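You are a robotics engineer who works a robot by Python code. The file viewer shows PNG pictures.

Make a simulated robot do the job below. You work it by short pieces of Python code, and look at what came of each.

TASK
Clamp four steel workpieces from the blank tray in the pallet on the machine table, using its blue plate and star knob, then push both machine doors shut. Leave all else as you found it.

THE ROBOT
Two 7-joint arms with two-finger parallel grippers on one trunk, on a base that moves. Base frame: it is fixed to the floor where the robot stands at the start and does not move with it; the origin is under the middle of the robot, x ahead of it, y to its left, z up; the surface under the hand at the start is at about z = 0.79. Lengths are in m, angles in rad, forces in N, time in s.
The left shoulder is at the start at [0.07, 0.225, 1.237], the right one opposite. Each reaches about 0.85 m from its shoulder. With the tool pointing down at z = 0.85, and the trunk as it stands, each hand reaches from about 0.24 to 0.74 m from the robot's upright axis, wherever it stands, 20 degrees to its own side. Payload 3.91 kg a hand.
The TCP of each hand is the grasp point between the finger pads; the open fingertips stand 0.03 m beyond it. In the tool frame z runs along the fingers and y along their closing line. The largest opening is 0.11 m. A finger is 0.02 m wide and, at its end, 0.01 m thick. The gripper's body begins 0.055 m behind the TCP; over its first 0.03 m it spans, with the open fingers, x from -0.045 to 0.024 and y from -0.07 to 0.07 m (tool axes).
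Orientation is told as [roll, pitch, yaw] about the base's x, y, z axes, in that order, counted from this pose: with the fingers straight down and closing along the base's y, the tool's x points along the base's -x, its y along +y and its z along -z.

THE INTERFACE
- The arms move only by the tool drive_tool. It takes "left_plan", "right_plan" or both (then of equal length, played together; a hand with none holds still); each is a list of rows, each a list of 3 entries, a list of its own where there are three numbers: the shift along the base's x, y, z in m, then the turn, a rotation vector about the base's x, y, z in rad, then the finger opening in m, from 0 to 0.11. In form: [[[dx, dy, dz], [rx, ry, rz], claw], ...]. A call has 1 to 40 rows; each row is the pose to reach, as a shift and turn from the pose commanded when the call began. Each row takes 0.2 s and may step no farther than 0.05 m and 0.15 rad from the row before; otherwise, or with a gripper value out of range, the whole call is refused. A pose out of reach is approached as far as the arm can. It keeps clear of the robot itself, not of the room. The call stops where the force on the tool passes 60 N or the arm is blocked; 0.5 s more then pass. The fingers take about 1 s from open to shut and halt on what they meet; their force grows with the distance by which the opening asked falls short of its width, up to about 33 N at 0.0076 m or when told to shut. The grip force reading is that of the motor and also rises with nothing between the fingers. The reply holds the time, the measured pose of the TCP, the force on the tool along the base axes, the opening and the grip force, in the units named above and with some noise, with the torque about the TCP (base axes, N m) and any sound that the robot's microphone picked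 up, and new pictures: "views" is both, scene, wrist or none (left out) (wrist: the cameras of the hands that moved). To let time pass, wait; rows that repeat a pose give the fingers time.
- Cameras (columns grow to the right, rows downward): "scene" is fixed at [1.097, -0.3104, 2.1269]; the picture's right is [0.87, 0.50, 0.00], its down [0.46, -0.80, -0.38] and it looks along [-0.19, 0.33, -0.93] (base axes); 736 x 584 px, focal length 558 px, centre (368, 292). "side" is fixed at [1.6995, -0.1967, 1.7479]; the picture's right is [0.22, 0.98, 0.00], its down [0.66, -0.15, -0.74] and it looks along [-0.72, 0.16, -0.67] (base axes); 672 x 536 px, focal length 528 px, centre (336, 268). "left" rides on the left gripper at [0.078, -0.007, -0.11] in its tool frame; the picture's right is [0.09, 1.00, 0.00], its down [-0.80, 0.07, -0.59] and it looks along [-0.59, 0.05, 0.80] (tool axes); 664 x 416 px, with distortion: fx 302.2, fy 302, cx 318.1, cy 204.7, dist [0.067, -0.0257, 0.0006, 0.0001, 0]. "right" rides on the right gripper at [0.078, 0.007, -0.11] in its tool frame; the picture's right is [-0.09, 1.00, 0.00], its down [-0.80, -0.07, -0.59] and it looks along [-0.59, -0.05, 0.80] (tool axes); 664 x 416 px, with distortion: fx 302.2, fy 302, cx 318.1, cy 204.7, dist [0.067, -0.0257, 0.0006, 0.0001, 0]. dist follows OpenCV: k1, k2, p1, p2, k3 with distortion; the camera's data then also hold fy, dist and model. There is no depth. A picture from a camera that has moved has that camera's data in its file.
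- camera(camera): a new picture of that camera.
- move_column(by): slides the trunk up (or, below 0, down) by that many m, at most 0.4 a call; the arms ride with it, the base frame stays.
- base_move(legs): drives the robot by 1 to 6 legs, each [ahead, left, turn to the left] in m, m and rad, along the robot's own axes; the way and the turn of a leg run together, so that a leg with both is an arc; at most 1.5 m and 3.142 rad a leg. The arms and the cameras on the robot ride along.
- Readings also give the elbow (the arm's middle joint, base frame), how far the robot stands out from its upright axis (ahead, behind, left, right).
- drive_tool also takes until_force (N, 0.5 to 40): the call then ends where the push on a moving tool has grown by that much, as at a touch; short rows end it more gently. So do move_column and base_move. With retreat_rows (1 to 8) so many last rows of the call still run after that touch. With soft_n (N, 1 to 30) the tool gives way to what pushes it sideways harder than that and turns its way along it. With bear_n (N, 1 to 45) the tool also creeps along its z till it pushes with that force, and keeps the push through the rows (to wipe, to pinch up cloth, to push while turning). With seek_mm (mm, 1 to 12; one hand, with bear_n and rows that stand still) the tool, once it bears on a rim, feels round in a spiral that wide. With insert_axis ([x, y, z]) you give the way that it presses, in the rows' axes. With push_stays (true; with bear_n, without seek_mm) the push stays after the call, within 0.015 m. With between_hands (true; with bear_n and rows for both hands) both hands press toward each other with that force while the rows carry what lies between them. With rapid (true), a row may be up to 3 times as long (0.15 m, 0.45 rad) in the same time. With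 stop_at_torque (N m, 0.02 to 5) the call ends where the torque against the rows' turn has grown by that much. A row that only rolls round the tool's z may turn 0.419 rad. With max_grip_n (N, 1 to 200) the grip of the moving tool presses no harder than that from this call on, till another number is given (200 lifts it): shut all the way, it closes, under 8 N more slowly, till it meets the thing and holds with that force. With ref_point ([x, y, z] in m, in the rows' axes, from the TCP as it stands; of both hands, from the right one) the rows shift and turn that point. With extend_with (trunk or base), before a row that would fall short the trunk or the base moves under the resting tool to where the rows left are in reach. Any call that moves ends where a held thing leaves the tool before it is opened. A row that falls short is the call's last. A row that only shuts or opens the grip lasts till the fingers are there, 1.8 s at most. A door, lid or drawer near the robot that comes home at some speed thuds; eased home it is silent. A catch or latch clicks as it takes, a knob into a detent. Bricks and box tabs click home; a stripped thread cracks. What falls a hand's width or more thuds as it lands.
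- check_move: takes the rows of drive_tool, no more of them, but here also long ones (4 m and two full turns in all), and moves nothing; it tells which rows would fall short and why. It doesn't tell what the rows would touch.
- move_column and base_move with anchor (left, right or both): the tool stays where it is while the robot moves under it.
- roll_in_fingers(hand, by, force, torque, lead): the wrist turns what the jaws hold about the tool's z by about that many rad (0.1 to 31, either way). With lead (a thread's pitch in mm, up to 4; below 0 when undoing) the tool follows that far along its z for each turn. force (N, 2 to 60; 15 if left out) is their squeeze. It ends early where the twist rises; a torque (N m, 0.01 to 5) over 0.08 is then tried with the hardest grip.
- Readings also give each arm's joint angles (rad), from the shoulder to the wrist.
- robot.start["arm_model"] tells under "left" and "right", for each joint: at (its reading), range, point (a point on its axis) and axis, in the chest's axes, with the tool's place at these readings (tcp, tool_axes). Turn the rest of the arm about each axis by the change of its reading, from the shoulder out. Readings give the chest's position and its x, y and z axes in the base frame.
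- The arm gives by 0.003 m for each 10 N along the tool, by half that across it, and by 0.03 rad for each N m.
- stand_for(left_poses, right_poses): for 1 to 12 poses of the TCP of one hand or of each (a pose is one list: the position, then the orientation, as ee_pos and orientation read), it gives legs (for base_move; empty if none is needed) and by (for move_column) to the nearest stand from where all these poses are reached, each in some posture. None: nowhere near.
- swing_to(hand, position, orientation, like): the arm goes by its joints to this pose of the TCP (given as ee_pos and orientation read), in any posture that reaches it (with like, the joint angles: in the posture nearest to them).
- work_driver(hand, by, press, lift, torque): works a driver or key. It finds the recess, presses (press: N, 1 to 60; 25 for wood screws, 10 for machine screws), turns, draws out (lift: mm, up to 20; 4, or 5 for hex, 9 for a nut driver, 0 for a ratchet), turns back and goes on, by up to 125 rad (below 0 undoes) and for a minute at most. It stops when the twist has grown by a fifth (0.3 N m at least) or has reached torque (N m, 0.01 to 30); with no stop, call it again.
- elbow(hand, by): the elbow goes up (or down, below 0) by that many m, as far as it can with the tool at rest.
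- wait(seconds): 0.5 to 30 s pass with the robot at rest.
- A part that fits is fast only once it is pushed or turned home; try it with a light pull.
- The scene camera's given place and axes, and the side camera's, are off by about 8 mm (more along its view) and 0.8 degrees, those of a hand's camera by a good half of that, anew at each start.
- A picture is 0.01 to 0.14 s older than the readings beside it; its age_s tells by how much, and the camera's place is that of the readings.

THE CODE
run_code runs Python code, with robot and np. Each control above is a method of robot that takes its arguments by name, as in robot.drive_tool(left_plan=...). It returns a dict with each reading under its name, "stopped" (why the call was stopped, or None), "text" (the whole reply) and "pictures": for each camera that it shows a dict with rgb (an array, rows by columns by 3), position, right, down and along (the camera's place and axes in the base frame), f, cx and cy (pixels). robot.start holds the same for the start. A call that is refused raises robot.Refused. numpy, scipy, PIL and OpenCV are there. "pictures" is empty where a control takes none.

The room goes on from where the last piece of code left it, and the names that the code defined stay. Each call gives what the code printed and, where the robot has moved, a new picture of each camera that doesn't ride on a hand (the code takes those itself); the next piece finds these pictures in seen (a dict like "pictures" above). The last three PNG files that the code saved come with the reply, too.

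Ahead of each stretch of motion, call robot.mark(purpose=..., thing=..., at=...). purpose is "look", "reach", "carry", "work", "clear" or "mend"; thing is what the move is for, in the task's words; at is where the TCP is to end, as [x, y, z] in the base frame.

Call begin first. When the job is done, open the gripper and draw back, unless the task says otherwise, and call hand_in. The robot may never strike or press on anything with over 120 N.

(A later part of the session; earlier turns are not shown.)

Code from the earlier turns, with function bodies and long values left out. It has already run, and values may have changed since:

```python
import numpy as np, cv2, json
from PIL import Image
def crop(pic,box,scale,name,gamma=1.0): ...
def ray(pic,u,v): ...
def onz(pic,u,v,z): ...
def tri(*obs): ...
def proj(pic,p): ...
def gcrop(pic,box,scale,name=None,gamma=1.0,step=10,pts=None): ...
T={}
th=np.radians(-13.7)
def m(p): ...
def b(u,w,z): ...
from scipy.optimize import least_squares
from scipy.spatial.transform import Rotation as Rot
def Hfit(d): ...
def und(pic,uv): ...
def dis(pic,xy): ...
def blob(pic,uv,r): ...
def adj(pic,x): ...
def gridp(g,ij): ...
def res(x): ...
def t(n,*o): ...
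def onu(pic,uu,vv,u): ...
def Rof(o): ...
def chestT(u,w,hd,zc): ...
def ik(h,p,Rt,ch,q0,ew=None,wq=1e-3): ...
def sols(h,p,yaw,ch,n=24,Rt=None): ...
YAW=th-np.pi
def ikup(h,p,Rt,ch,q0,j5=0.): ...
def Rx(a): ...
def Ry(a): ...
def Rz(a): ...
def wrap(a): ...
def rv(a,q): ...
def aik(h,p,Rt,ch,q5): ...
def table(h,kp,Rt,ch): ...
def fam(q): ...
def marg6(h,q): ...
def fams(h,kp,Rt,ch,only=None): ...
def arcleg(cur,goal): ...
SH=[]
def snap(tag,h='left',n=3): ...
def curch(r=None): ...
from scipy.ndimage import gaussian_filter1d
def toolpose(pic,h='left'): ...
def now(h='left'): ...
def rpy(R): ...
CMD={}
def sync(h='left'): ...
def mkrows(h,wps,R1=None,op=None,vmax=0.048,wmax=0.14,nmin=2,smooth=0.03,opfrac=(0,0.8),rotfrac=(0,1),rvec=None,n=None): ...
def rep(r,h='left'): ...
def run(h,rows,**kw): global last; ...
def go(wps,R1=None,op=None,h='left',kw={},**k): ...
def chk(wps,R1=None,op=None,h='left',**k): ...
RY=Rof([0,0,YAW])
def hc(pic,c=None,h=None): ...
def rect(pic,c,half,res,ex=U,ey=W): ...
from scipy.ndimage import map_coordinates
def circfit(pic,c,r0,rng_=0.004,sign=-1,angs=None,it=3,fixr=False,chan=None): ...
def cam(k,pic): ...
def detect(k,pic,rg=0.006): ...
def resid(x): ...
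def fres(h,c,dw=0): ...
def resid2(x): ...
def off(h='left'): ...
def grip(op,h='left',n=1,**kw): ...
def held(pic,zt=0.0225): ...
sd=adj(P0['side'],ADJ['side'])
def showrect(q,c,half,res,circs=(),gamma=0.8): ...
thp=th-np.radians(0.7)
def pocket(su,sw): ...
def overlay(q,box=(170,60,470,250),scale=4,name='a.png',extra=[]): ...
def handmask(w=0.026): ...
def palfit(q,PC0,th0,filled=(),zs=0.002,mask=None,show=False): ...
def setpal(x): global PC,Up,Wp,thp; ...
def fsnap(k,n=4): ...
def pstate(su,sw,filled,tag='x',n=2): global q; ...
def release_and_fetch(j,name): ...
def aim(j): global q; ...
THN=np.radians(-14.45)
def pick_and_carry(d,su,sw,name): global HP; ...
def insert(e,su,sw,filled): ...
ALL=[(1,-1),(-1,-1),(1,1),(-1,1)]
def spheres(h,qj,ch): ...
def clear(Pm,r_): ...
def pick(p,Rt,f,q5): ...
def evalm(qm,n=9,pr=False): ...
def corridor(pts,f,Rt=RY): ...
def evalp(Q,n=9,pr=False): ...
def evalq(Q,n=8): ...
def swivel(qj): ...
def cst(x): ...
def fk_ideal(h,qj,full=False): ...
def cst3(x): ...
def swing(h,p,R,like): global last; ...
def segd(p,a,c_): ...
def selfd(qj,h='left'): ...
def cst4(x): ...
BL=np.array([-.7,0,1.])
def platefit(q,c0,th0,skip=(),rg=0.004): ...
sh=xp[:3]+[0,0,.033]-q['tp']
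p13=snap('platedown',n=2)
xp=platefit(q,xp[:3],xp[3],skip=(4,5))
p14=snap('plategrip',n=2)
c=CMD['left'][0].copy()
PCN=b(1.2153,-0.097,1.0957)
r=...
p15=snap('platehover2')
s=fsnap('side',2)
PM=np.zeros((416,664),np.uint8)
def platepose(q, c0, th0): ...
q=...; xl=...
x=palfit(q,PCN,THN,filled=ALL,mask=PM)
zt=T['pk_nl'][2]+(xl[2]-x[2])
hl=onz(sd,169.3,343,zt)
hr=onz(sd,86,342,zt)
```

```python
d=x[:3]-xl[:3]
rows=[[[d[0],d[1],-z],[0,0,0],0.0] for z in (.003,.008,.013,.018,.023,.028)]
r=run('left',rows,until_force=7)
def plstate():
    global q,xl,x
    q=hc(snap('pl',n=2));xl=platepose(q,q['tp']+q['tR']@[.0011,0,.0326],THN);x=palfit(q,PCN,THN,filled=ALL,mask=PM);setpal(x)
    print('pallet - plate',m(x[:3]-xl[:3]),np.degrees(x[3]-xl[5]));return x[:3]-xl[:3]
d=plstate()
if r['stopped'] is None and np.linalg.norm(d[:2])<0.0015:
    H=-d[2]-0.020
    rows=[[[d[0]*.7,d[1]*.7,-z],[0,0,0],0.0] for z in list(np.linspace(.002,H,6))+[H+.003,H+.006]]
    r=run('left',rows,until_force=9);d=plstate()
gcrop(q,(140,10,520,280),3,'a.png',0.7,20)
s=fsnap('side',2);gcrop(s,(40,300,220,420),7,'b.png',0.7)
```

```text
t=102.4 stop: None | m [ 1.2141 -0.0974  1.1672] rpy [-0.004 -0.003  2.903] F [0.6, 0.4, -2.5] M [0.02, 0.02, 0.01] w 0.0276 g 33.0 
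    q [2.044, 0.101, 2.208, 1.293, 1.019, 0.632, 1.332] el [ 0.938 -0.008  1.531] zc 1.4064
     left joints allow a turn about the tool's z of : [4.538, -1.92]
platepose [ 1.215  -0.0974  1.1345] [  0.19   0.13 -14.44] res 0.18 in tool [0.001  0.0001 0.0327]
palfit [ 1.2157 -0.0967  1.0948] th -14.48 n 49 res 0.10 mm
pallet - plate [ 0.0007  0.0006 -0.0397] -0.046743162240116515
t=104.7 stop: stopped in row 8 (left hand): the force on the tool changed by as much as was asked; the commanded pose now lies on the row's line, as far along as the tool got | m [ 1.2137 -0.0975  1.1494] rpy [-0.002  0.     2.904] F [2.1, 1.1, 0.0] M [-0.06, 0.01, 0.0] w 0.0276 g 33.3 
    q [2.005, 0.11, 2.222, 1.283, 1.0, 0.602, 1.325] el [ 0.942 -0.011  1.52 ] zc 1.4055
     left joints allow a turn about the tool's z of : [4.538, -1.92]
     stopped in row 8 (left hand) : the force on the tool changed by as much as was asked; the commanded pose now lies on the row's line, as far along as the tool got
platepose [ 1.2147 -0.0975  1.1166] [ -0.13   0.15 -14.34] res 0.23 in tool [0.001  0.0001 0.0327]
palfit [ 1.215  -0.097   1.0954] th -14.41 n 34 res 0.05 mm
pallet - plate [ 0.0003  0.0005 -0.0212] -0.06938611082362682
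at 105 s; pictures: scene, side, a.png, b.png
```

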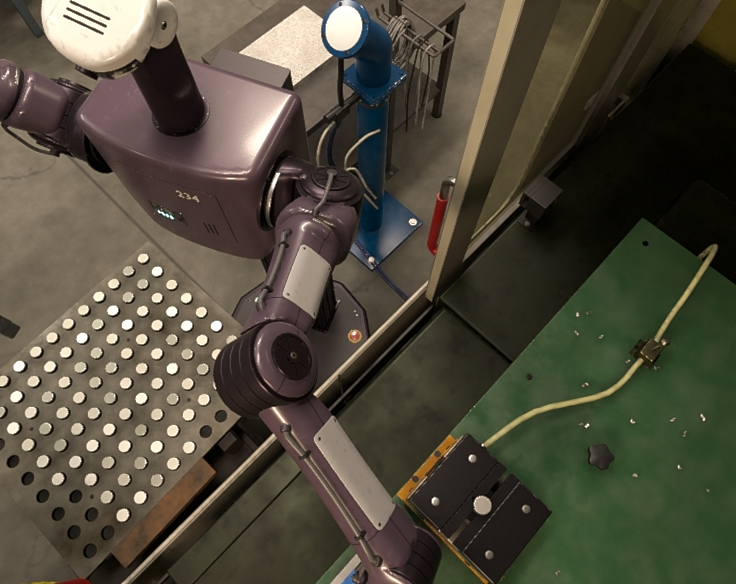

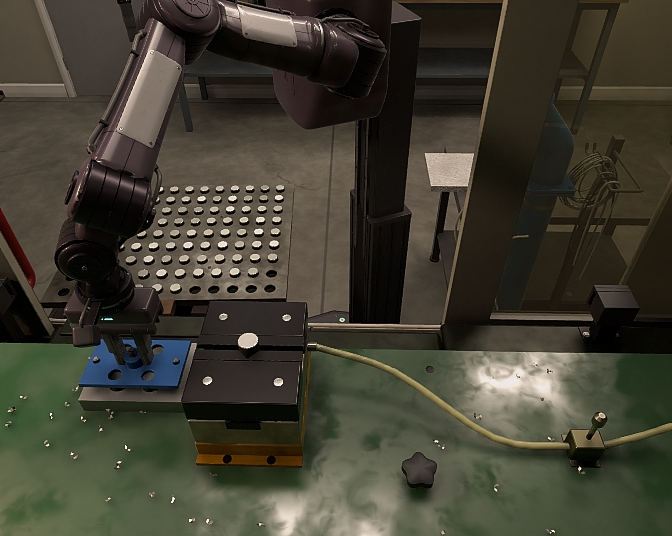

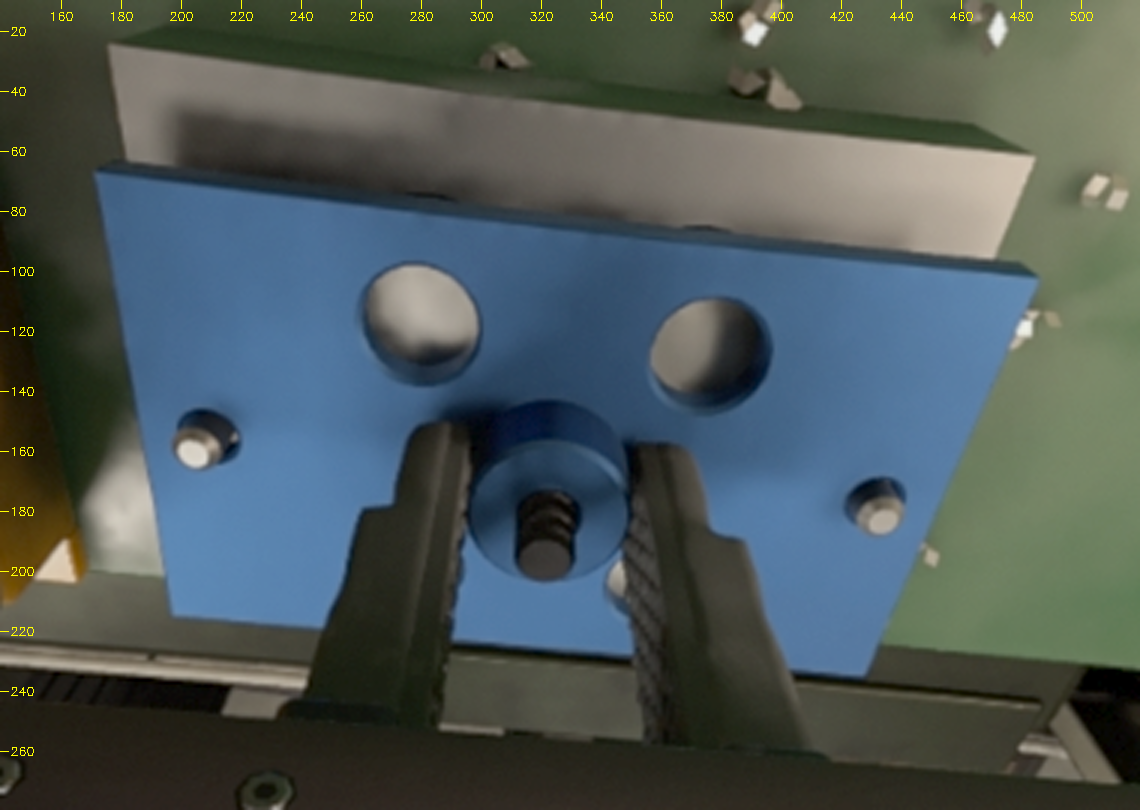

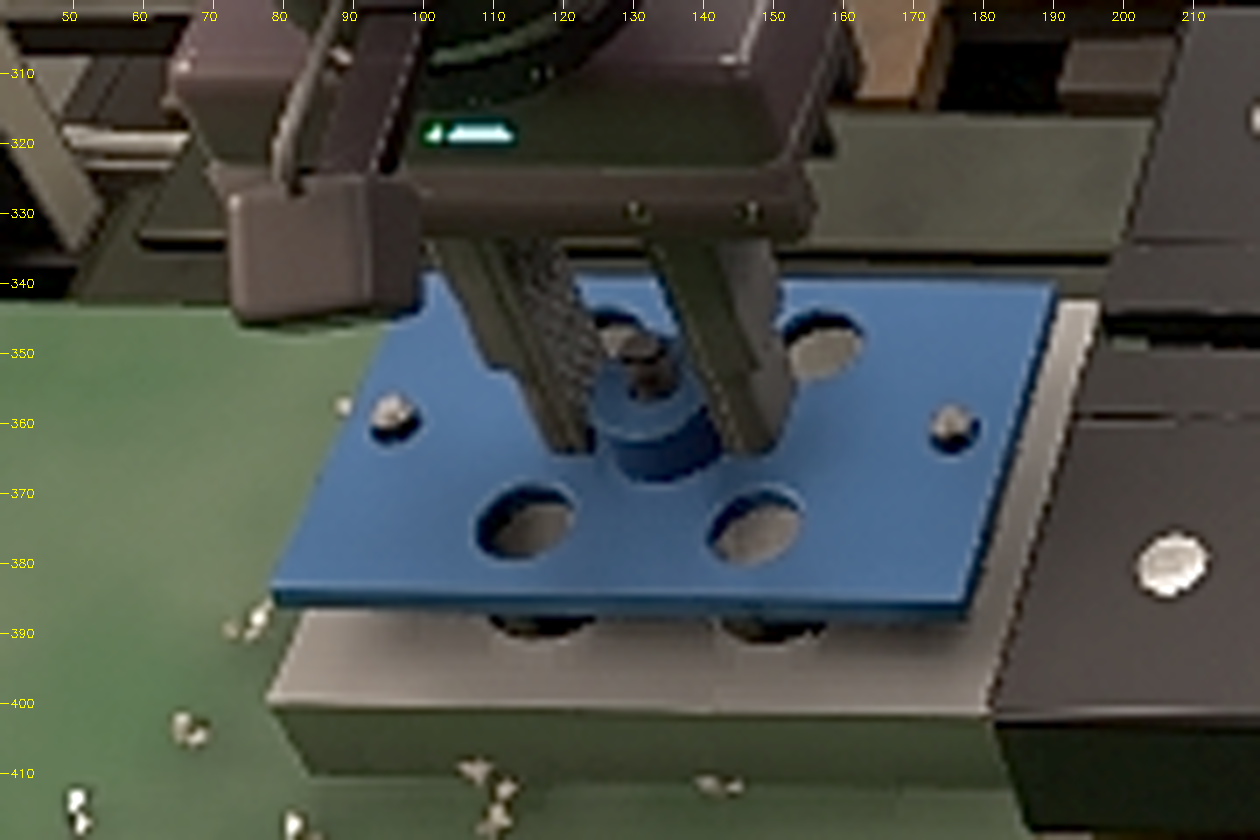

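```python
robot.mark(purpose='clear',thing='blue plate on the pallet',at=(CMD['left'][0]+[0,0,.1]).tolist())
grip(0.04)
p16=snap('plateon',n=8);q=hc(p16);xl=platepose(q,q['tp']+q['tR']@[.0011,0,.0326],THN);x=palfit(q,PCN,THN,filled=ALL,mask=PM);print(m(x[:3]-xl[:3]))
for z in (.046,.048,.05,.052): print(z,proj(q,x[:3]+[0,0,z]))
old=[p for p in SH if p['tag']=='x'][-1]
Image.fromarray(np.hstack([gcrop(p16,(295,150,350,215),12,None,0.45,5),gcrop(old,(350,115,415,200),12,None,0.45,5)[:780]])).save('b.png')
c=CMD['left'][0].copy();KN=b(1.3677,0.310,1.098)
robot.mark(purpose='reach',thing='star knob',at=(KN+[0,0,.015]).tolist())
r=go([c+[0,0,.135],b(1.30,.17,1.285),KN+b(0,-.01,.15),KN+[0,0,.075]],RY,0.065,smooth=0.02,opfrac=(0.2,0.8))
p17=snap('knobhover',n=4);gcrop(p17,(230,60,420,210),7,'a.png',0.55,10)
s=fsnap('side',6);gcrop(s,(385,435,455,505),14,'c.png',0.45)
```

```text
t=105.8 stop: None | m [ 1.2143 -0.0969  1.1495] rpy [-0.005 -0.003  2.904] F [-0.6, -0.2, -0.2] M [-0.01, 0.0, -0.02] w 0.0403 g 0.0 
    q [2.005, 0.11, 2.222, 1.285, 1.002, 0.604, 1.325] el [ 0.942 -0.011  1.52 ] zc 1.4056
     left_mean force : [0.48, 0.47, -0.08]
     right_mean force : [0.19, -0.01, -0.14]
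     left joints allow a turn about the tool's z of : [4.538, -1.92]
platepose [ 1.216  -0.0963  1.1167] [ -0.32   0.19 -14.32] res 0.28 in tool [ 0.0018 -0.0004  0.0328]
palfit [ 1.2163 -0.0959  1.0955] th -14.41 n 35 res 0.05 mm
[ 0.0003  0.0004 -0.0212]
0.046 [320.4532 190.1736]
0.048 [320.4184 192.5381]
0.05 [320.3828 194.9559]
0.052 [320.3464 197.4291]
t=109.2 stop: None | m [1.3677 0.3101 1.1725] rpy [ 0.    -0.001  2.904] F [-0.3, 0.2, 0.2] M [0.03, 0.01, 0.0] w 0.064 g 0.0 
    q [2.265, 1.007, 1.777, 0.887, 1.114, 0.771, 0.709] el [1.077 0.219 1.494] zc 1.4059
     left joints allow a turn about the tool's z of : [4.014, -3.665]
at 109 s; pictures: scene, side, b.png, a.png, c.png
```

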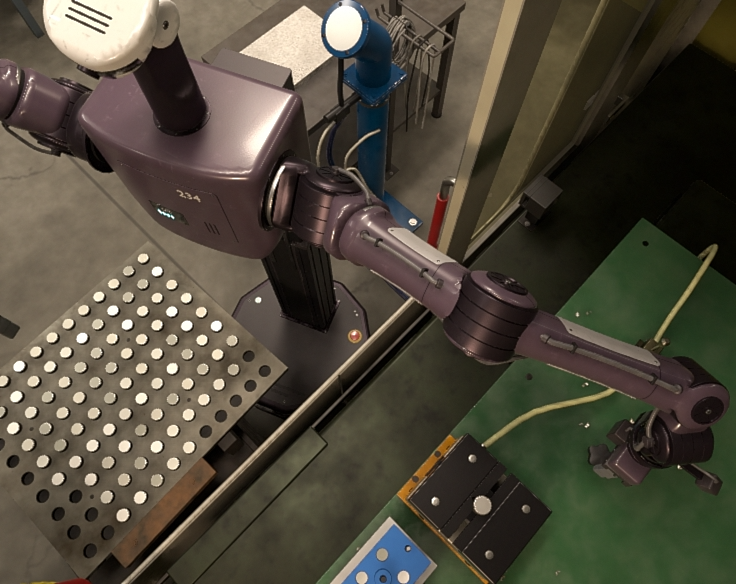

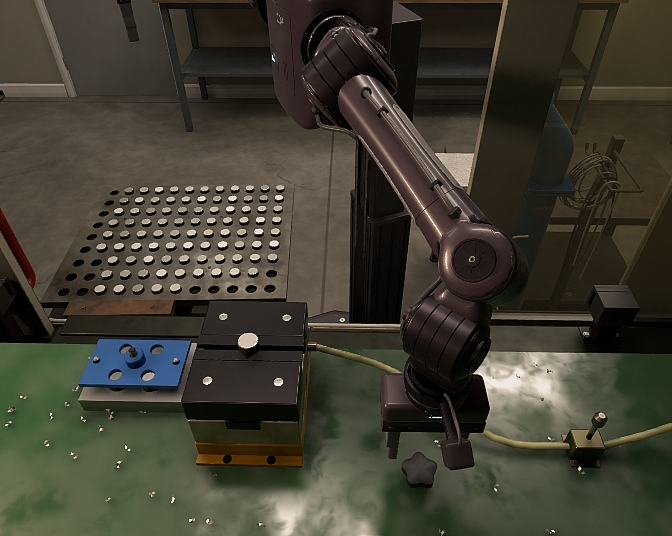

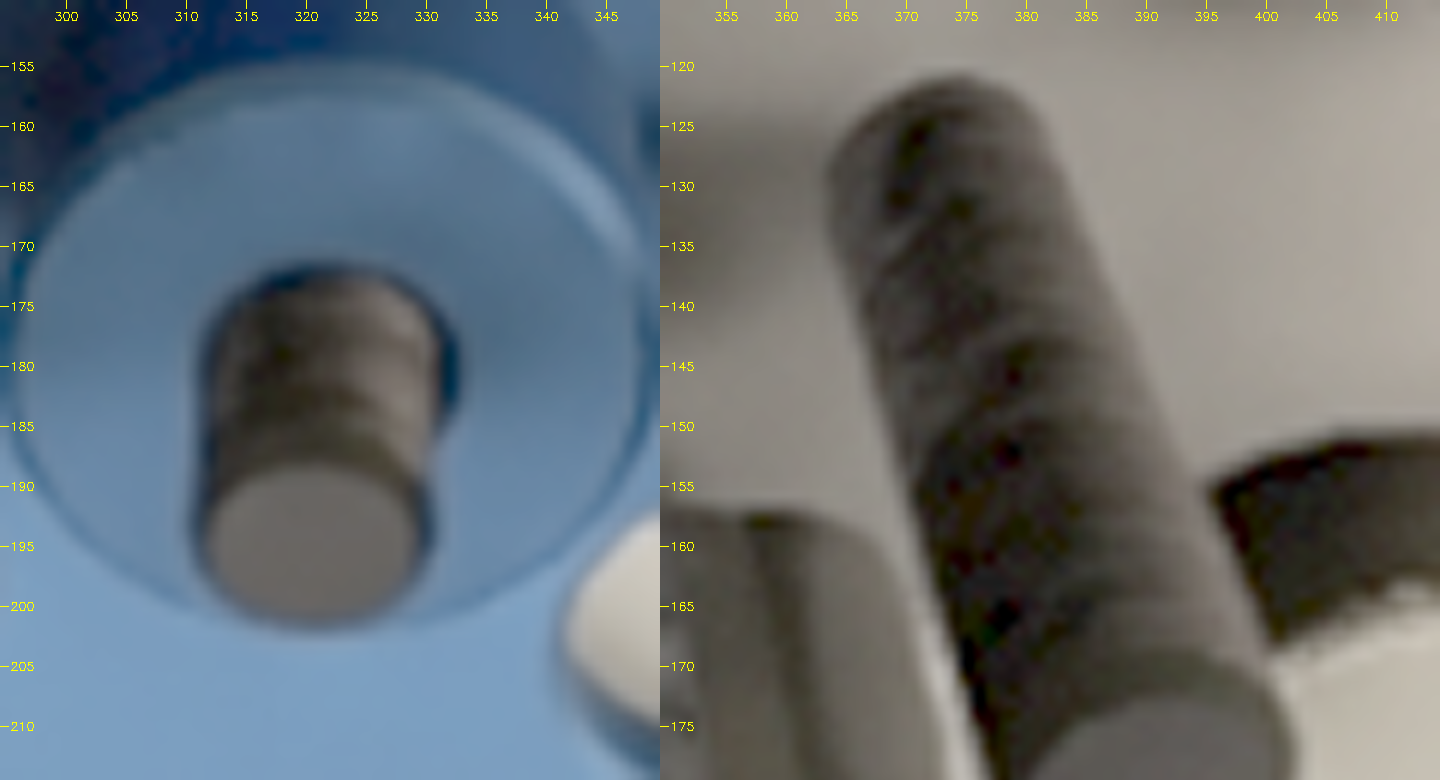

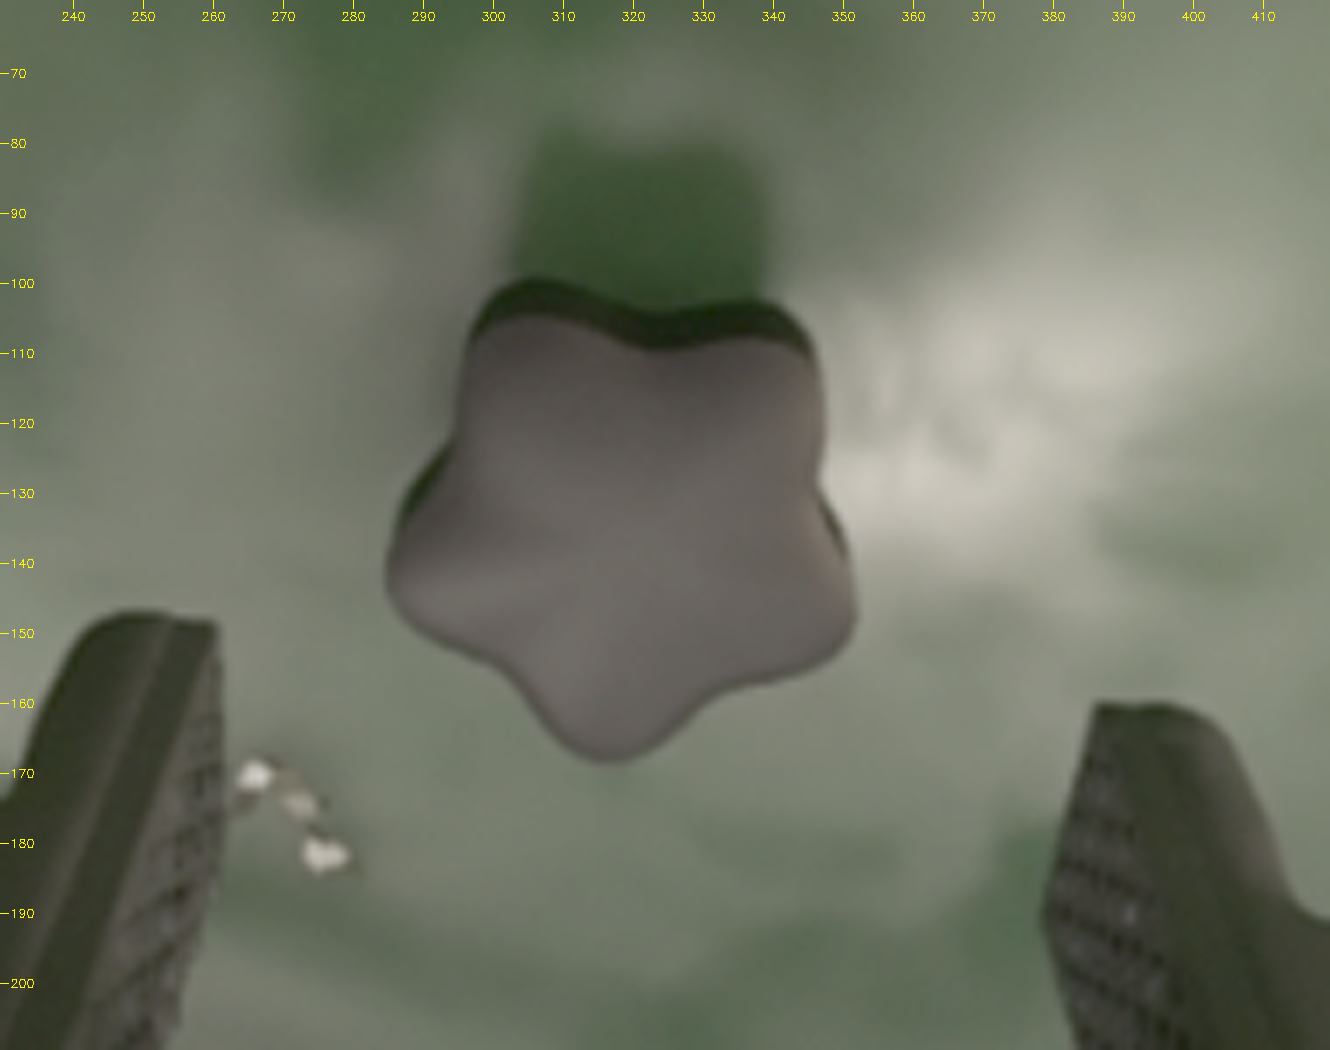

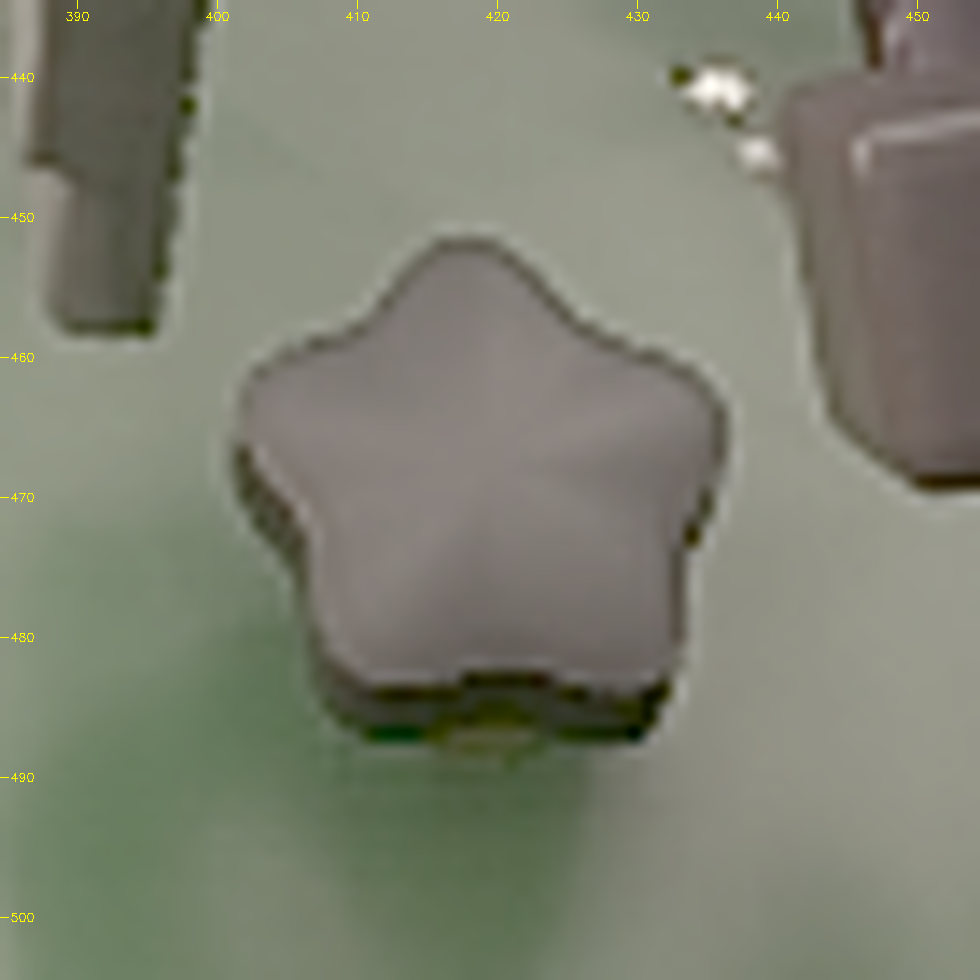

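```python
def knobfit(q,c0,ph0,chan=np.array([1.,-1,0]),mask=True,fixz=True,rgs=(.004,.002,.0015),shape=[.0223,.0025,-.0003],free=False):
    g=q['rgb'].astype(float)@chan;an=np.linspace(0,2*np.pi,90,endpoint=False);x=np.r_[c0[:2],ph0,shape];z=c0[2]
    rf=lambda x,a:x[3]+x[4]*np.cos(5*(a-x[2]))+x[5]*np.cos(10*(a-x[2]))
    for rg_ in rgs:
        rr=rf(x,an)[:,None]+np.linspace(-rg_,rg_,41);D=np.c_[np.cos(an),np.sin(an),0*an];pts=np.r_[x[:2],z]+D[:,None]*rr[...,None];uv=proj(q,pts.reshape(-1,3))
        dv=-gaussian_filter1d(map_coordinates(g,[uv[:,1],uv[:,0]],order=3).reshape(len(an),-1),0.0004/(rg_/20),axis=1,order=1,mode='nearest')
        e=pts[np.arange(len(an)),dv.argmax(1)]
        def f(y):
            d=e[:,:2]-y[:2];return np.linalg.norm(d,axis=1)-rf(y,np.arctan2(d[:,1],d[:,0]))
        s=least_squares(f,x,loss='soft_l1',f_scale=2e-4,x_scale=1e-3);x=s.x
    c=np.r_[x[:2],z];print('knob',m(c),'phase rel U %.1f'%np.degrees(x[2]-th),x[3:],'res %.2f'%(1e3*np.percentile(abs(s.fun),80)));return c,x[2],e
q=hc(p17)
tipsH=[(317,168.5),(285,143.3),(351.6,149.5),(299,106),(343,108.7)];tipsS=[(417.8,451.3),(436.2,463.8),(401.5,463),(430.8,482.8),(409.3,482.5)]
for z in (1.094,1.097,1.100):
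    a=np.array([m(onz(q,*p_,z)) for p_ in tipsH]);c_=np.array([m(onz(sd,*p_,z+.001)) for p_ in tipsS]);print(z,a.mean(0),np.linalg.norm(a-a.mean(0),axis=1),c_.mean(0)+[-.0027,.0024,0],np.linalg.norm(c_-c_.mean(0),axis=1).mean())
Image.fromarray(showrect(q,b(1.3677,.310,1.097),0.04,0.0001,[(b(1.3677,.310,1.097),.025)],0.6)).save('a.png')
```

```text
1.094 [1.3656 0.3118 1.094 ] [0.0246 0.0238 0.0243 0.024  0.024 ] [1.3665 0.3108 1.095 ] 0.02364178680475189
1.097 [1.3669 0.3119 1.097 ] [0.0242 0.0234 0.0239 0.0236 0.0236] [1.368  0.3104 1.098 ] 0.023533744116890166
1.1 [1.3682 0.312  1.1   ] [0.0238 0.0231 0.0236 0.0232 0.0232] [1.3696 0.3099 1.101 ] 0.023425701429028386
at 109 s; pictures: a.png
```

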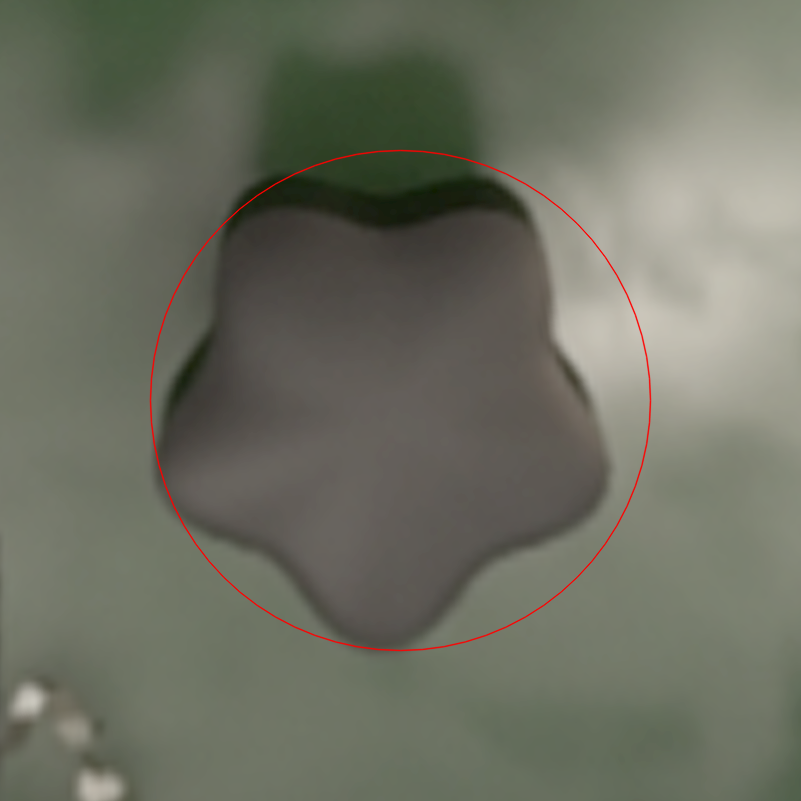

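```python
KN=b(1.3668,0.3119,1.097);c=CMD['left'][0]+KN+[0,0,.014]-q['tp']
r=go([c+[0,0,.035],c],RY,0.06,vmax=0.022,smooth=0.008);assert r['stopped'] is None
p18=snap('knobdown',n=3)
r=grip(0.0)
p19=snap('knobgrip',n=3)
ims=[]
for p_ in(p18,p19):
    q=hc(p_);c=q['tp']+q['tR']@[0,0,.014];ims.append(showrect(q,c,0.04,0.00012,[(c,.0236),(c,.0003)],0.6))
Image.fromarray(np.hstack(ims)).save('a.png');gcrop(p19,(250,110,400,240),7,'b.png',0.5,10)
s=fsnap('side',4);gcrop(s,(380,425,460,505),12,'c.png',0.45)
```

```text
t=110.4 stop: None | m [1.3684 0.3119 1.1104] rpy [-0.001 -0.     2.904] F [-0.1, 0.2, -0.7] M [-0.01, 0.02, 0.01] w 0.0594 g 0.1 
    q [2.086, 1.065, 1.955, 0.874, 1.011, 0.703, 0.651] el [1.087 0.222 1.464] zc 1.4059
     left joints allow a turn about the tool's z of : [4.014, -3.84]
t=111.6 stop: None | m [1.3673 0.3125 1.1103] rpy [ 0.002 -0.002  2.902] F [-0.5, -0.4, -0.2] M [-0.01, -0.05, 0.0] w 0.0446 g 32.5 
    q [2.089, 1.068, 1.955, 0.873, 1.012, 0.705, 0.651] el [1.085 0.218 1.464] zc 1.4059
     left_mean force : [-0.09, 0.04, 0.02]
     right_mean force : [-0.06, -0.05, -0.07]
     left joints allow a turn about the tool's z of : [4.014, -3.84]
at 112 s; pictures: scene, side, a.png, b.png, c.png
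```

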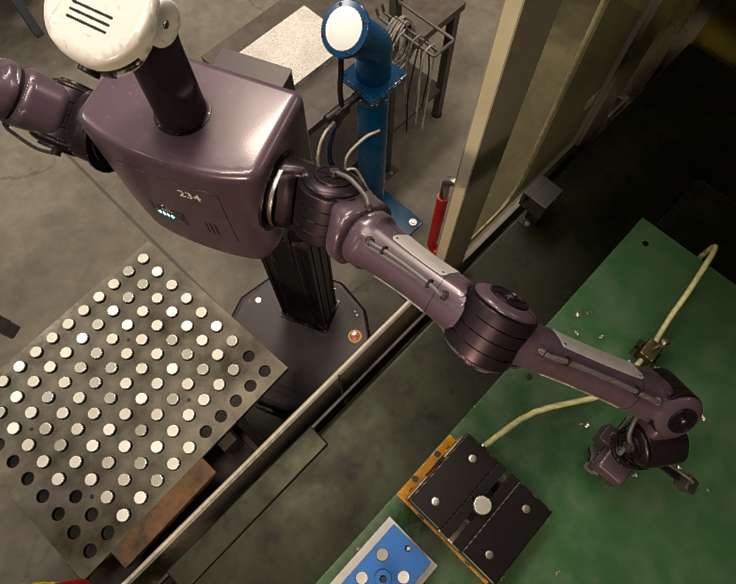

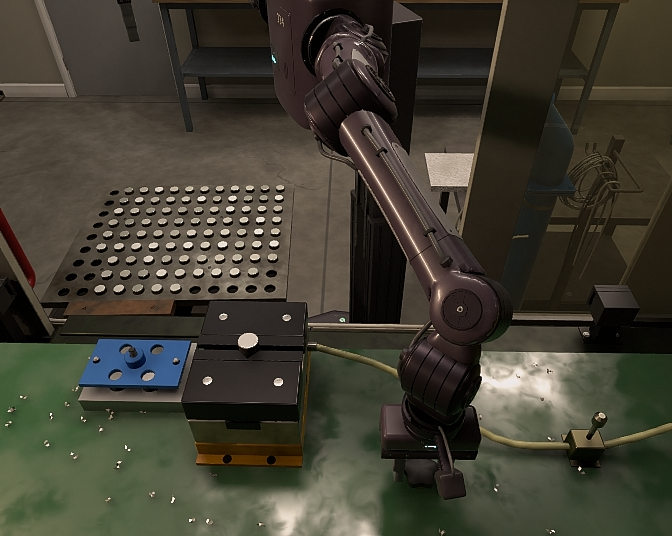

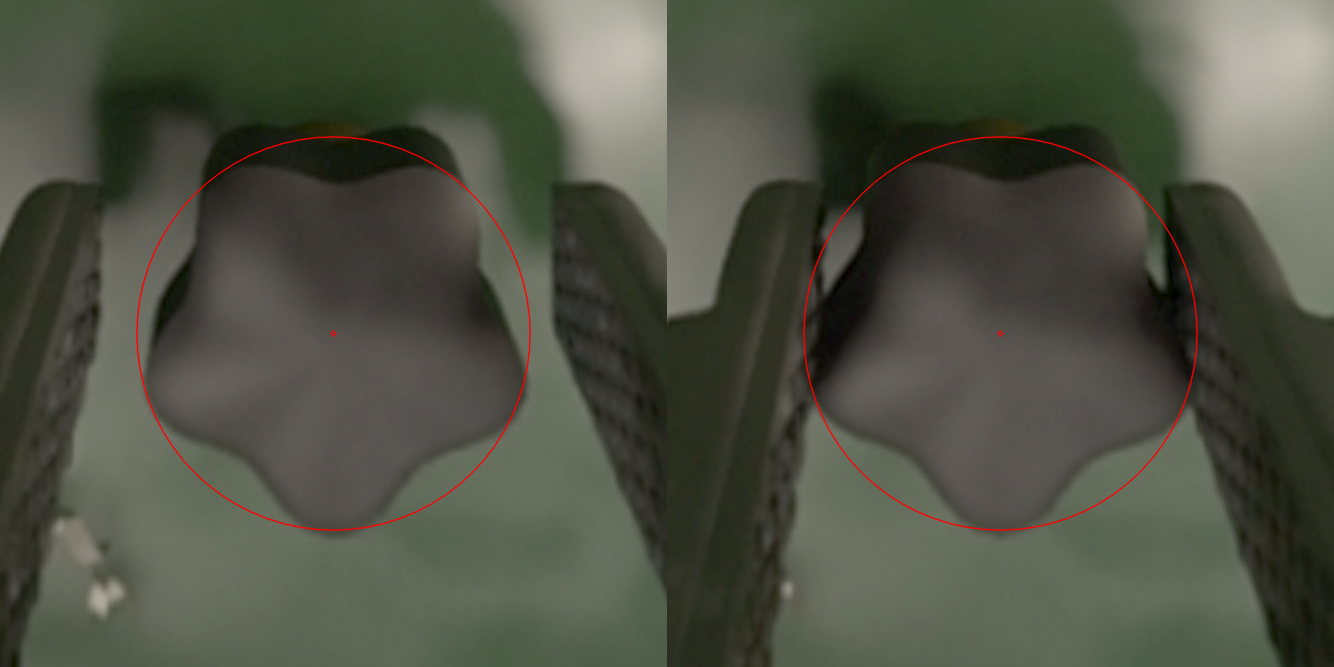

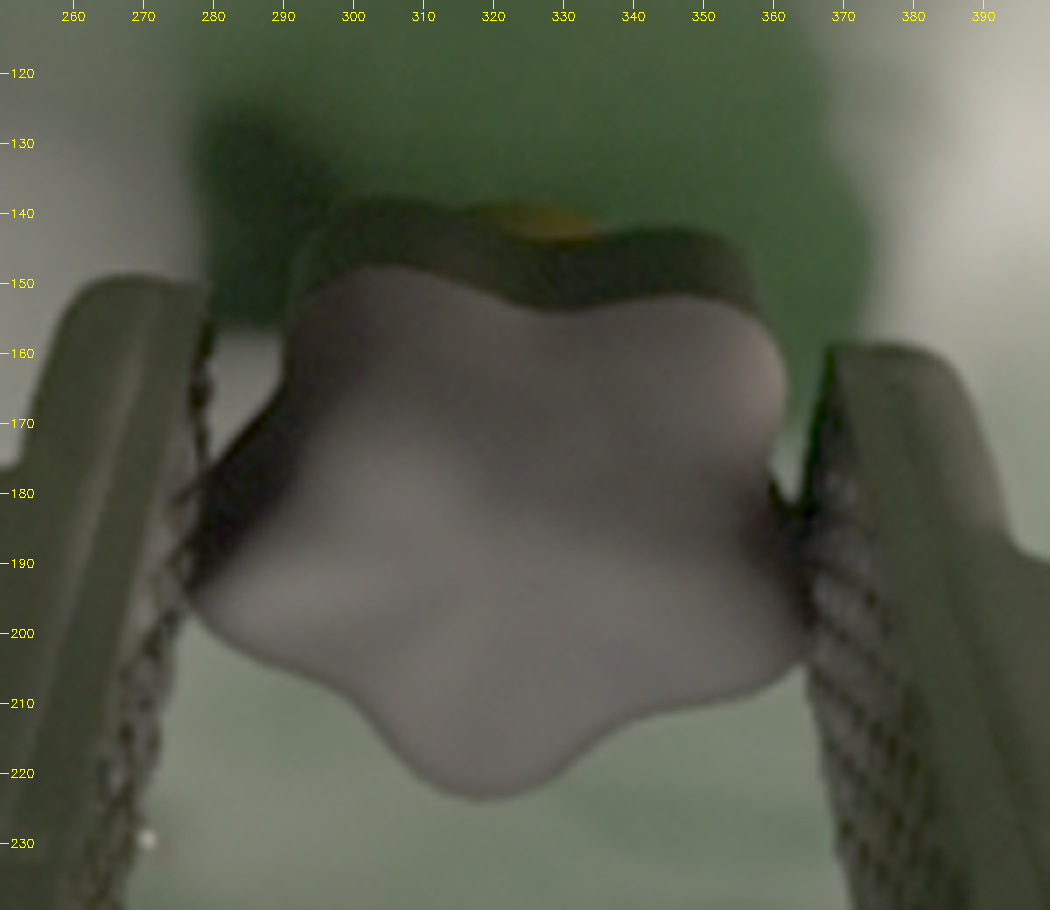

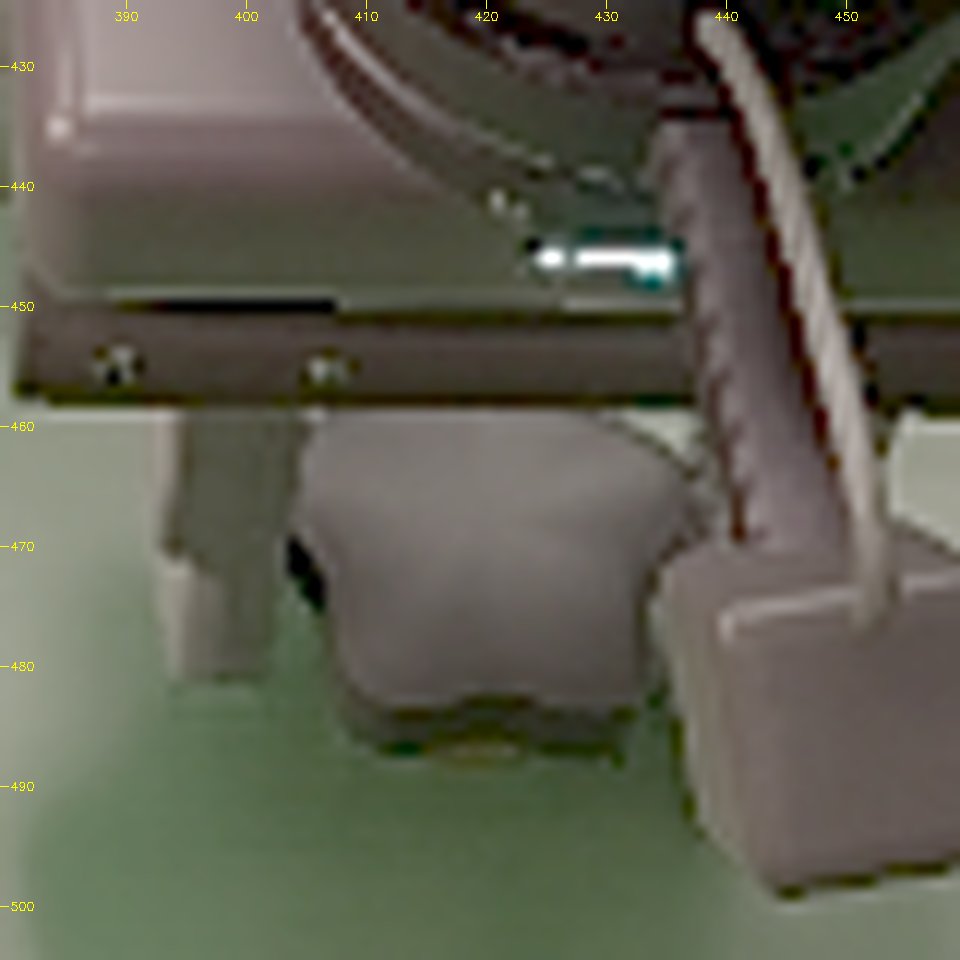

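```python
c=CMD['left'][0].copy();ST=b(1.2153,-0.0966,1.1456);RK=Rof([0,0,YAW+1.3])
wp=[c+[0,0,.10],b(1.34,.23,1.285),b(1.2153,-.0966,1.295),ST+[0,0,.050]]
txt=robot.check_move(left_plan=mkrows('left',wp,RK,smooth=0.018,rotfrac=(0.1,0.9)))['text'];print(txt);assert 'every row' in txt
robot.mark(purpose='carry',thing='star knob onto the pallet stud',at=(ST+[0,0,.04]).tolist())
r=go(wp,RK,smooth=0.018,rotfrac=(0.1,0.9),vmax=0.042)
p20=snap('knobover',n=4);q=hc(p20);xl=platepose(q,ST-[0,0,.029],THN)
print('stud top in tool',q['tR'].T@(xl[:3]+[0,0,.029]-q['tp']))
gcrop(p20,(170,10,480,260),4,'a.png',0.6,10,proj(q,[xl[:3]+Rot.from_euler('xyz',xl[3:]).apply([a*.042,c_*.072,0]) for a in(-1,1) for c_ in np.linspace(-1,1,15)]))
s=fsnap('side',4);gcrop(s,(70,295,200,400),9,'b.png',0.5)
```

```text
every row is in reach
t=115.5 stop: None | m [ 1.2173 -0.0976  1.196 ] rpy [ 0.    -0.003 -2.085] F [0.4, 0.5, -1.4] M [0.02, -0.01, -0.02] w 0.0446 g 32.9 
    q [2.243, 0.188, 2.414, 1.374, 0.688, 0.81, 2.393] el [0.946 0.031 1.575] zc 1.4059
     left joints allow a turn about the tool's z of : [5.76, -0.698]
platepose [ 1.2164 -0.0996  1.1158] [ -0.31   1.86 -14.68] res 0.16 in tool [-0.0019 -0.0003  0.0802]
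stud top in tool [-0.002  -0.0003  0.0512]
at 115 s; pictures: scene, side, a.png, b.png
```

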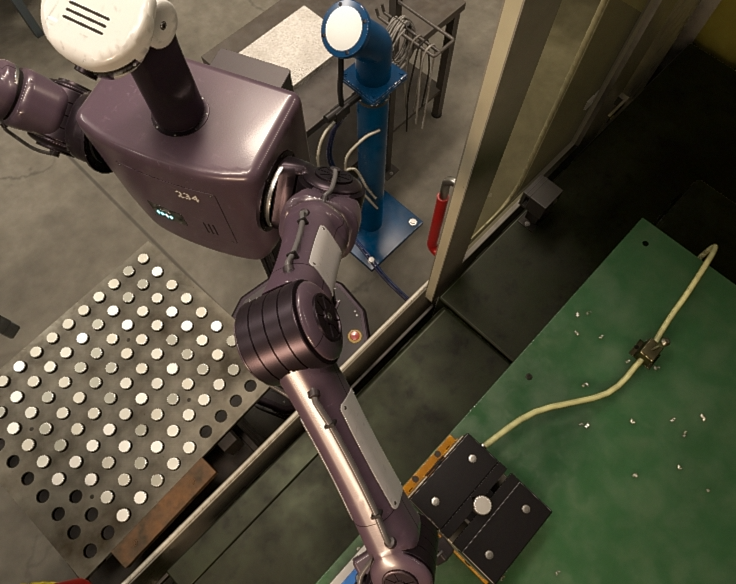

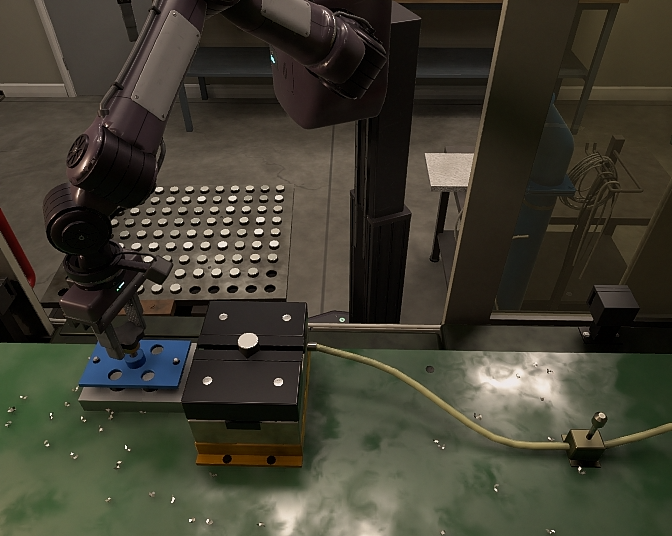

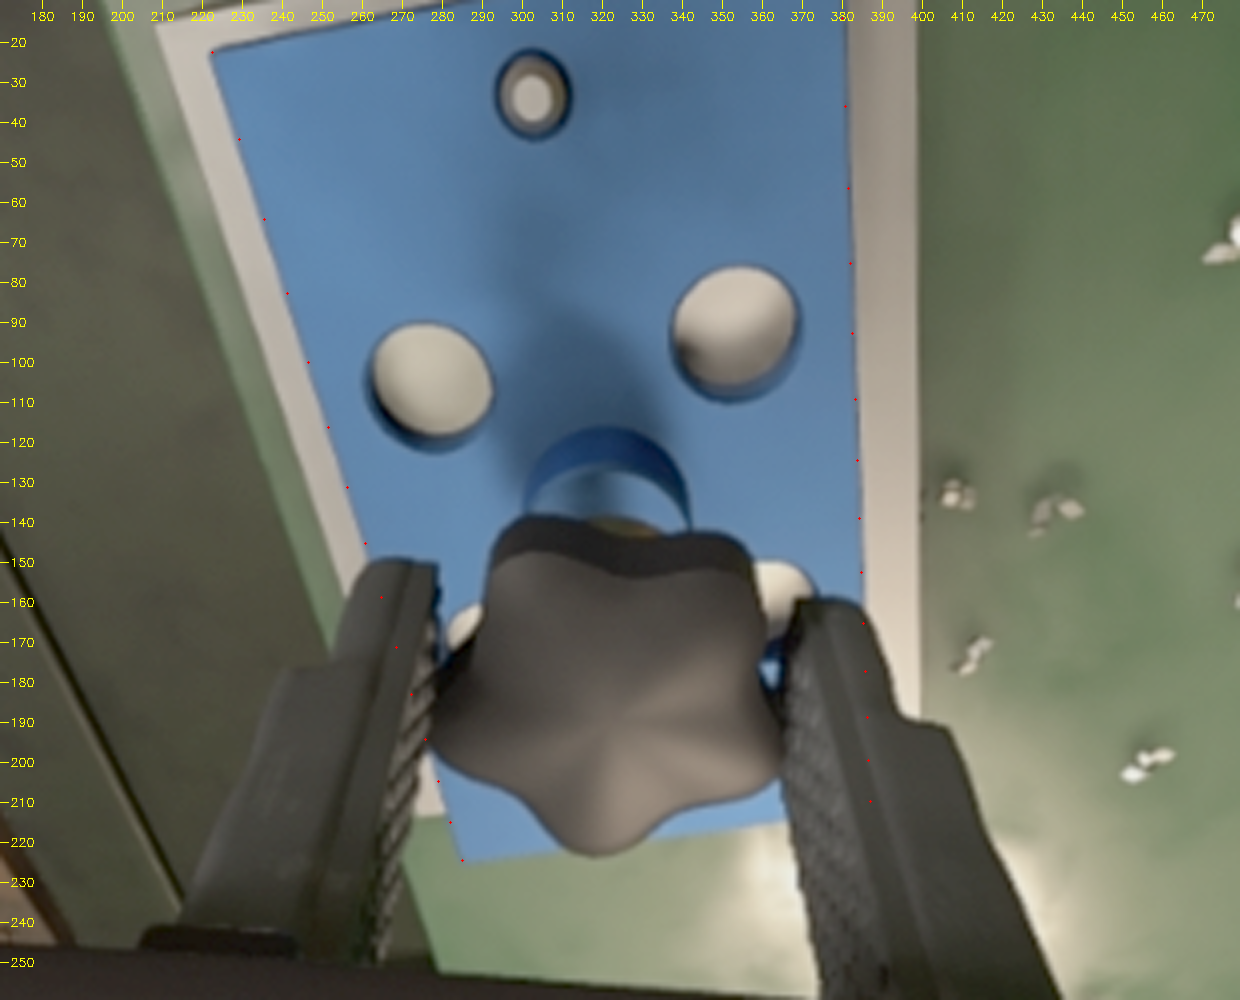

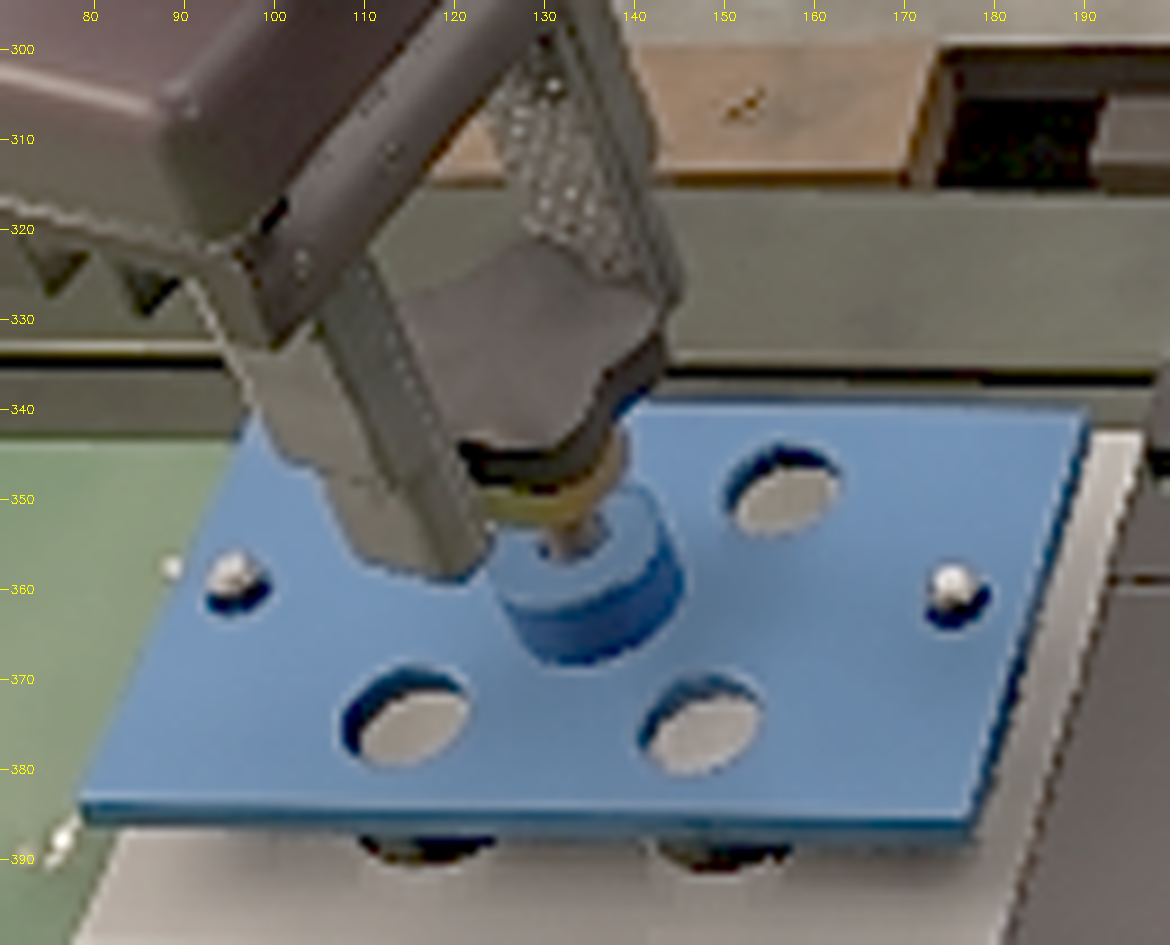

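```python
M2=handmask(.045);cv2.fillPoly(M2,[np.array([(219,19),(290,0),(384,0),(388,220),(283,228)])],1)
def ptfit(q):
    Wf=lambda y,p:y[:3]+Rz(y[3])@p
    def f(y):
        r_=[proj(q,Wf(y,[0,.06,.028]))-[302.3,33.8],proj(q,Wf(y,[-.055,.075,0]))-[208.6,16.3],0.5*(proj(q,Wf(y,[-.0423,.0716,.0212]))-[221.5,22]),0.5*(proj(q,Wf(y,[-.0423,-.0724,.0212]))-[285,224.7])]
        for uv in((398.6,20),(399.3,180)): r_.append([1500*((Rz(y[3]).T@(onz(q,*uv,y[2])-y[:3]))[0]-.055)])
        r_.append([1500*((Rz(y[3]).T@(onz(q,251,170,y[2])-y[:3]))[0]+.055)])
        return np.concatenate(r_)
    s=least_squares(f,np.r_[PCN,THN],x_scale=1e-3);print(m(s.x[:3]),np.degrees(s.x[3]),np.round(s.fun,1));return s.x
x=ptfit(q);print('stud top in tool',q['tR'].T@(x[:3]+[0,0,.05]-q['tp']),'cmd-meas',m(CMD['left'][0]-q['tp']))
setpal(x);an=np.linspace(0,2*np.pi,40);ci=np.c_[np.cos(an),np.sin(an),0*an]
pts=np.vstack([x[:3]+[0,0,.0372]+.014*ci,x[:3]+[0,0,.0212]+.014*ci,pocket(1,1)+[0,0,.0212]+.01*ci,pocket(-1,1)+[0,0,.0212]+.01*ci,q['tp']+q['tR']@[-.0003,0,.041]+.013*ci])
_=gcrop(q,(250,60,400,180),8,'a.png',0.6,10,proj(q,pts))
```

```text
[ 1.2155 -0.0991  1.1009] -15.61620713749324 [ 0.2  2.8 -3.1 -2.1 -1.2  0.1 -1.8  1.6 -1.2  1.9 -5.7]
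stud top in tool [-0.0017 -0.0014  0.045 ] cmd-meas [-0.002   0.001  -0.0004]
at 115 s; pictures: a.png
```

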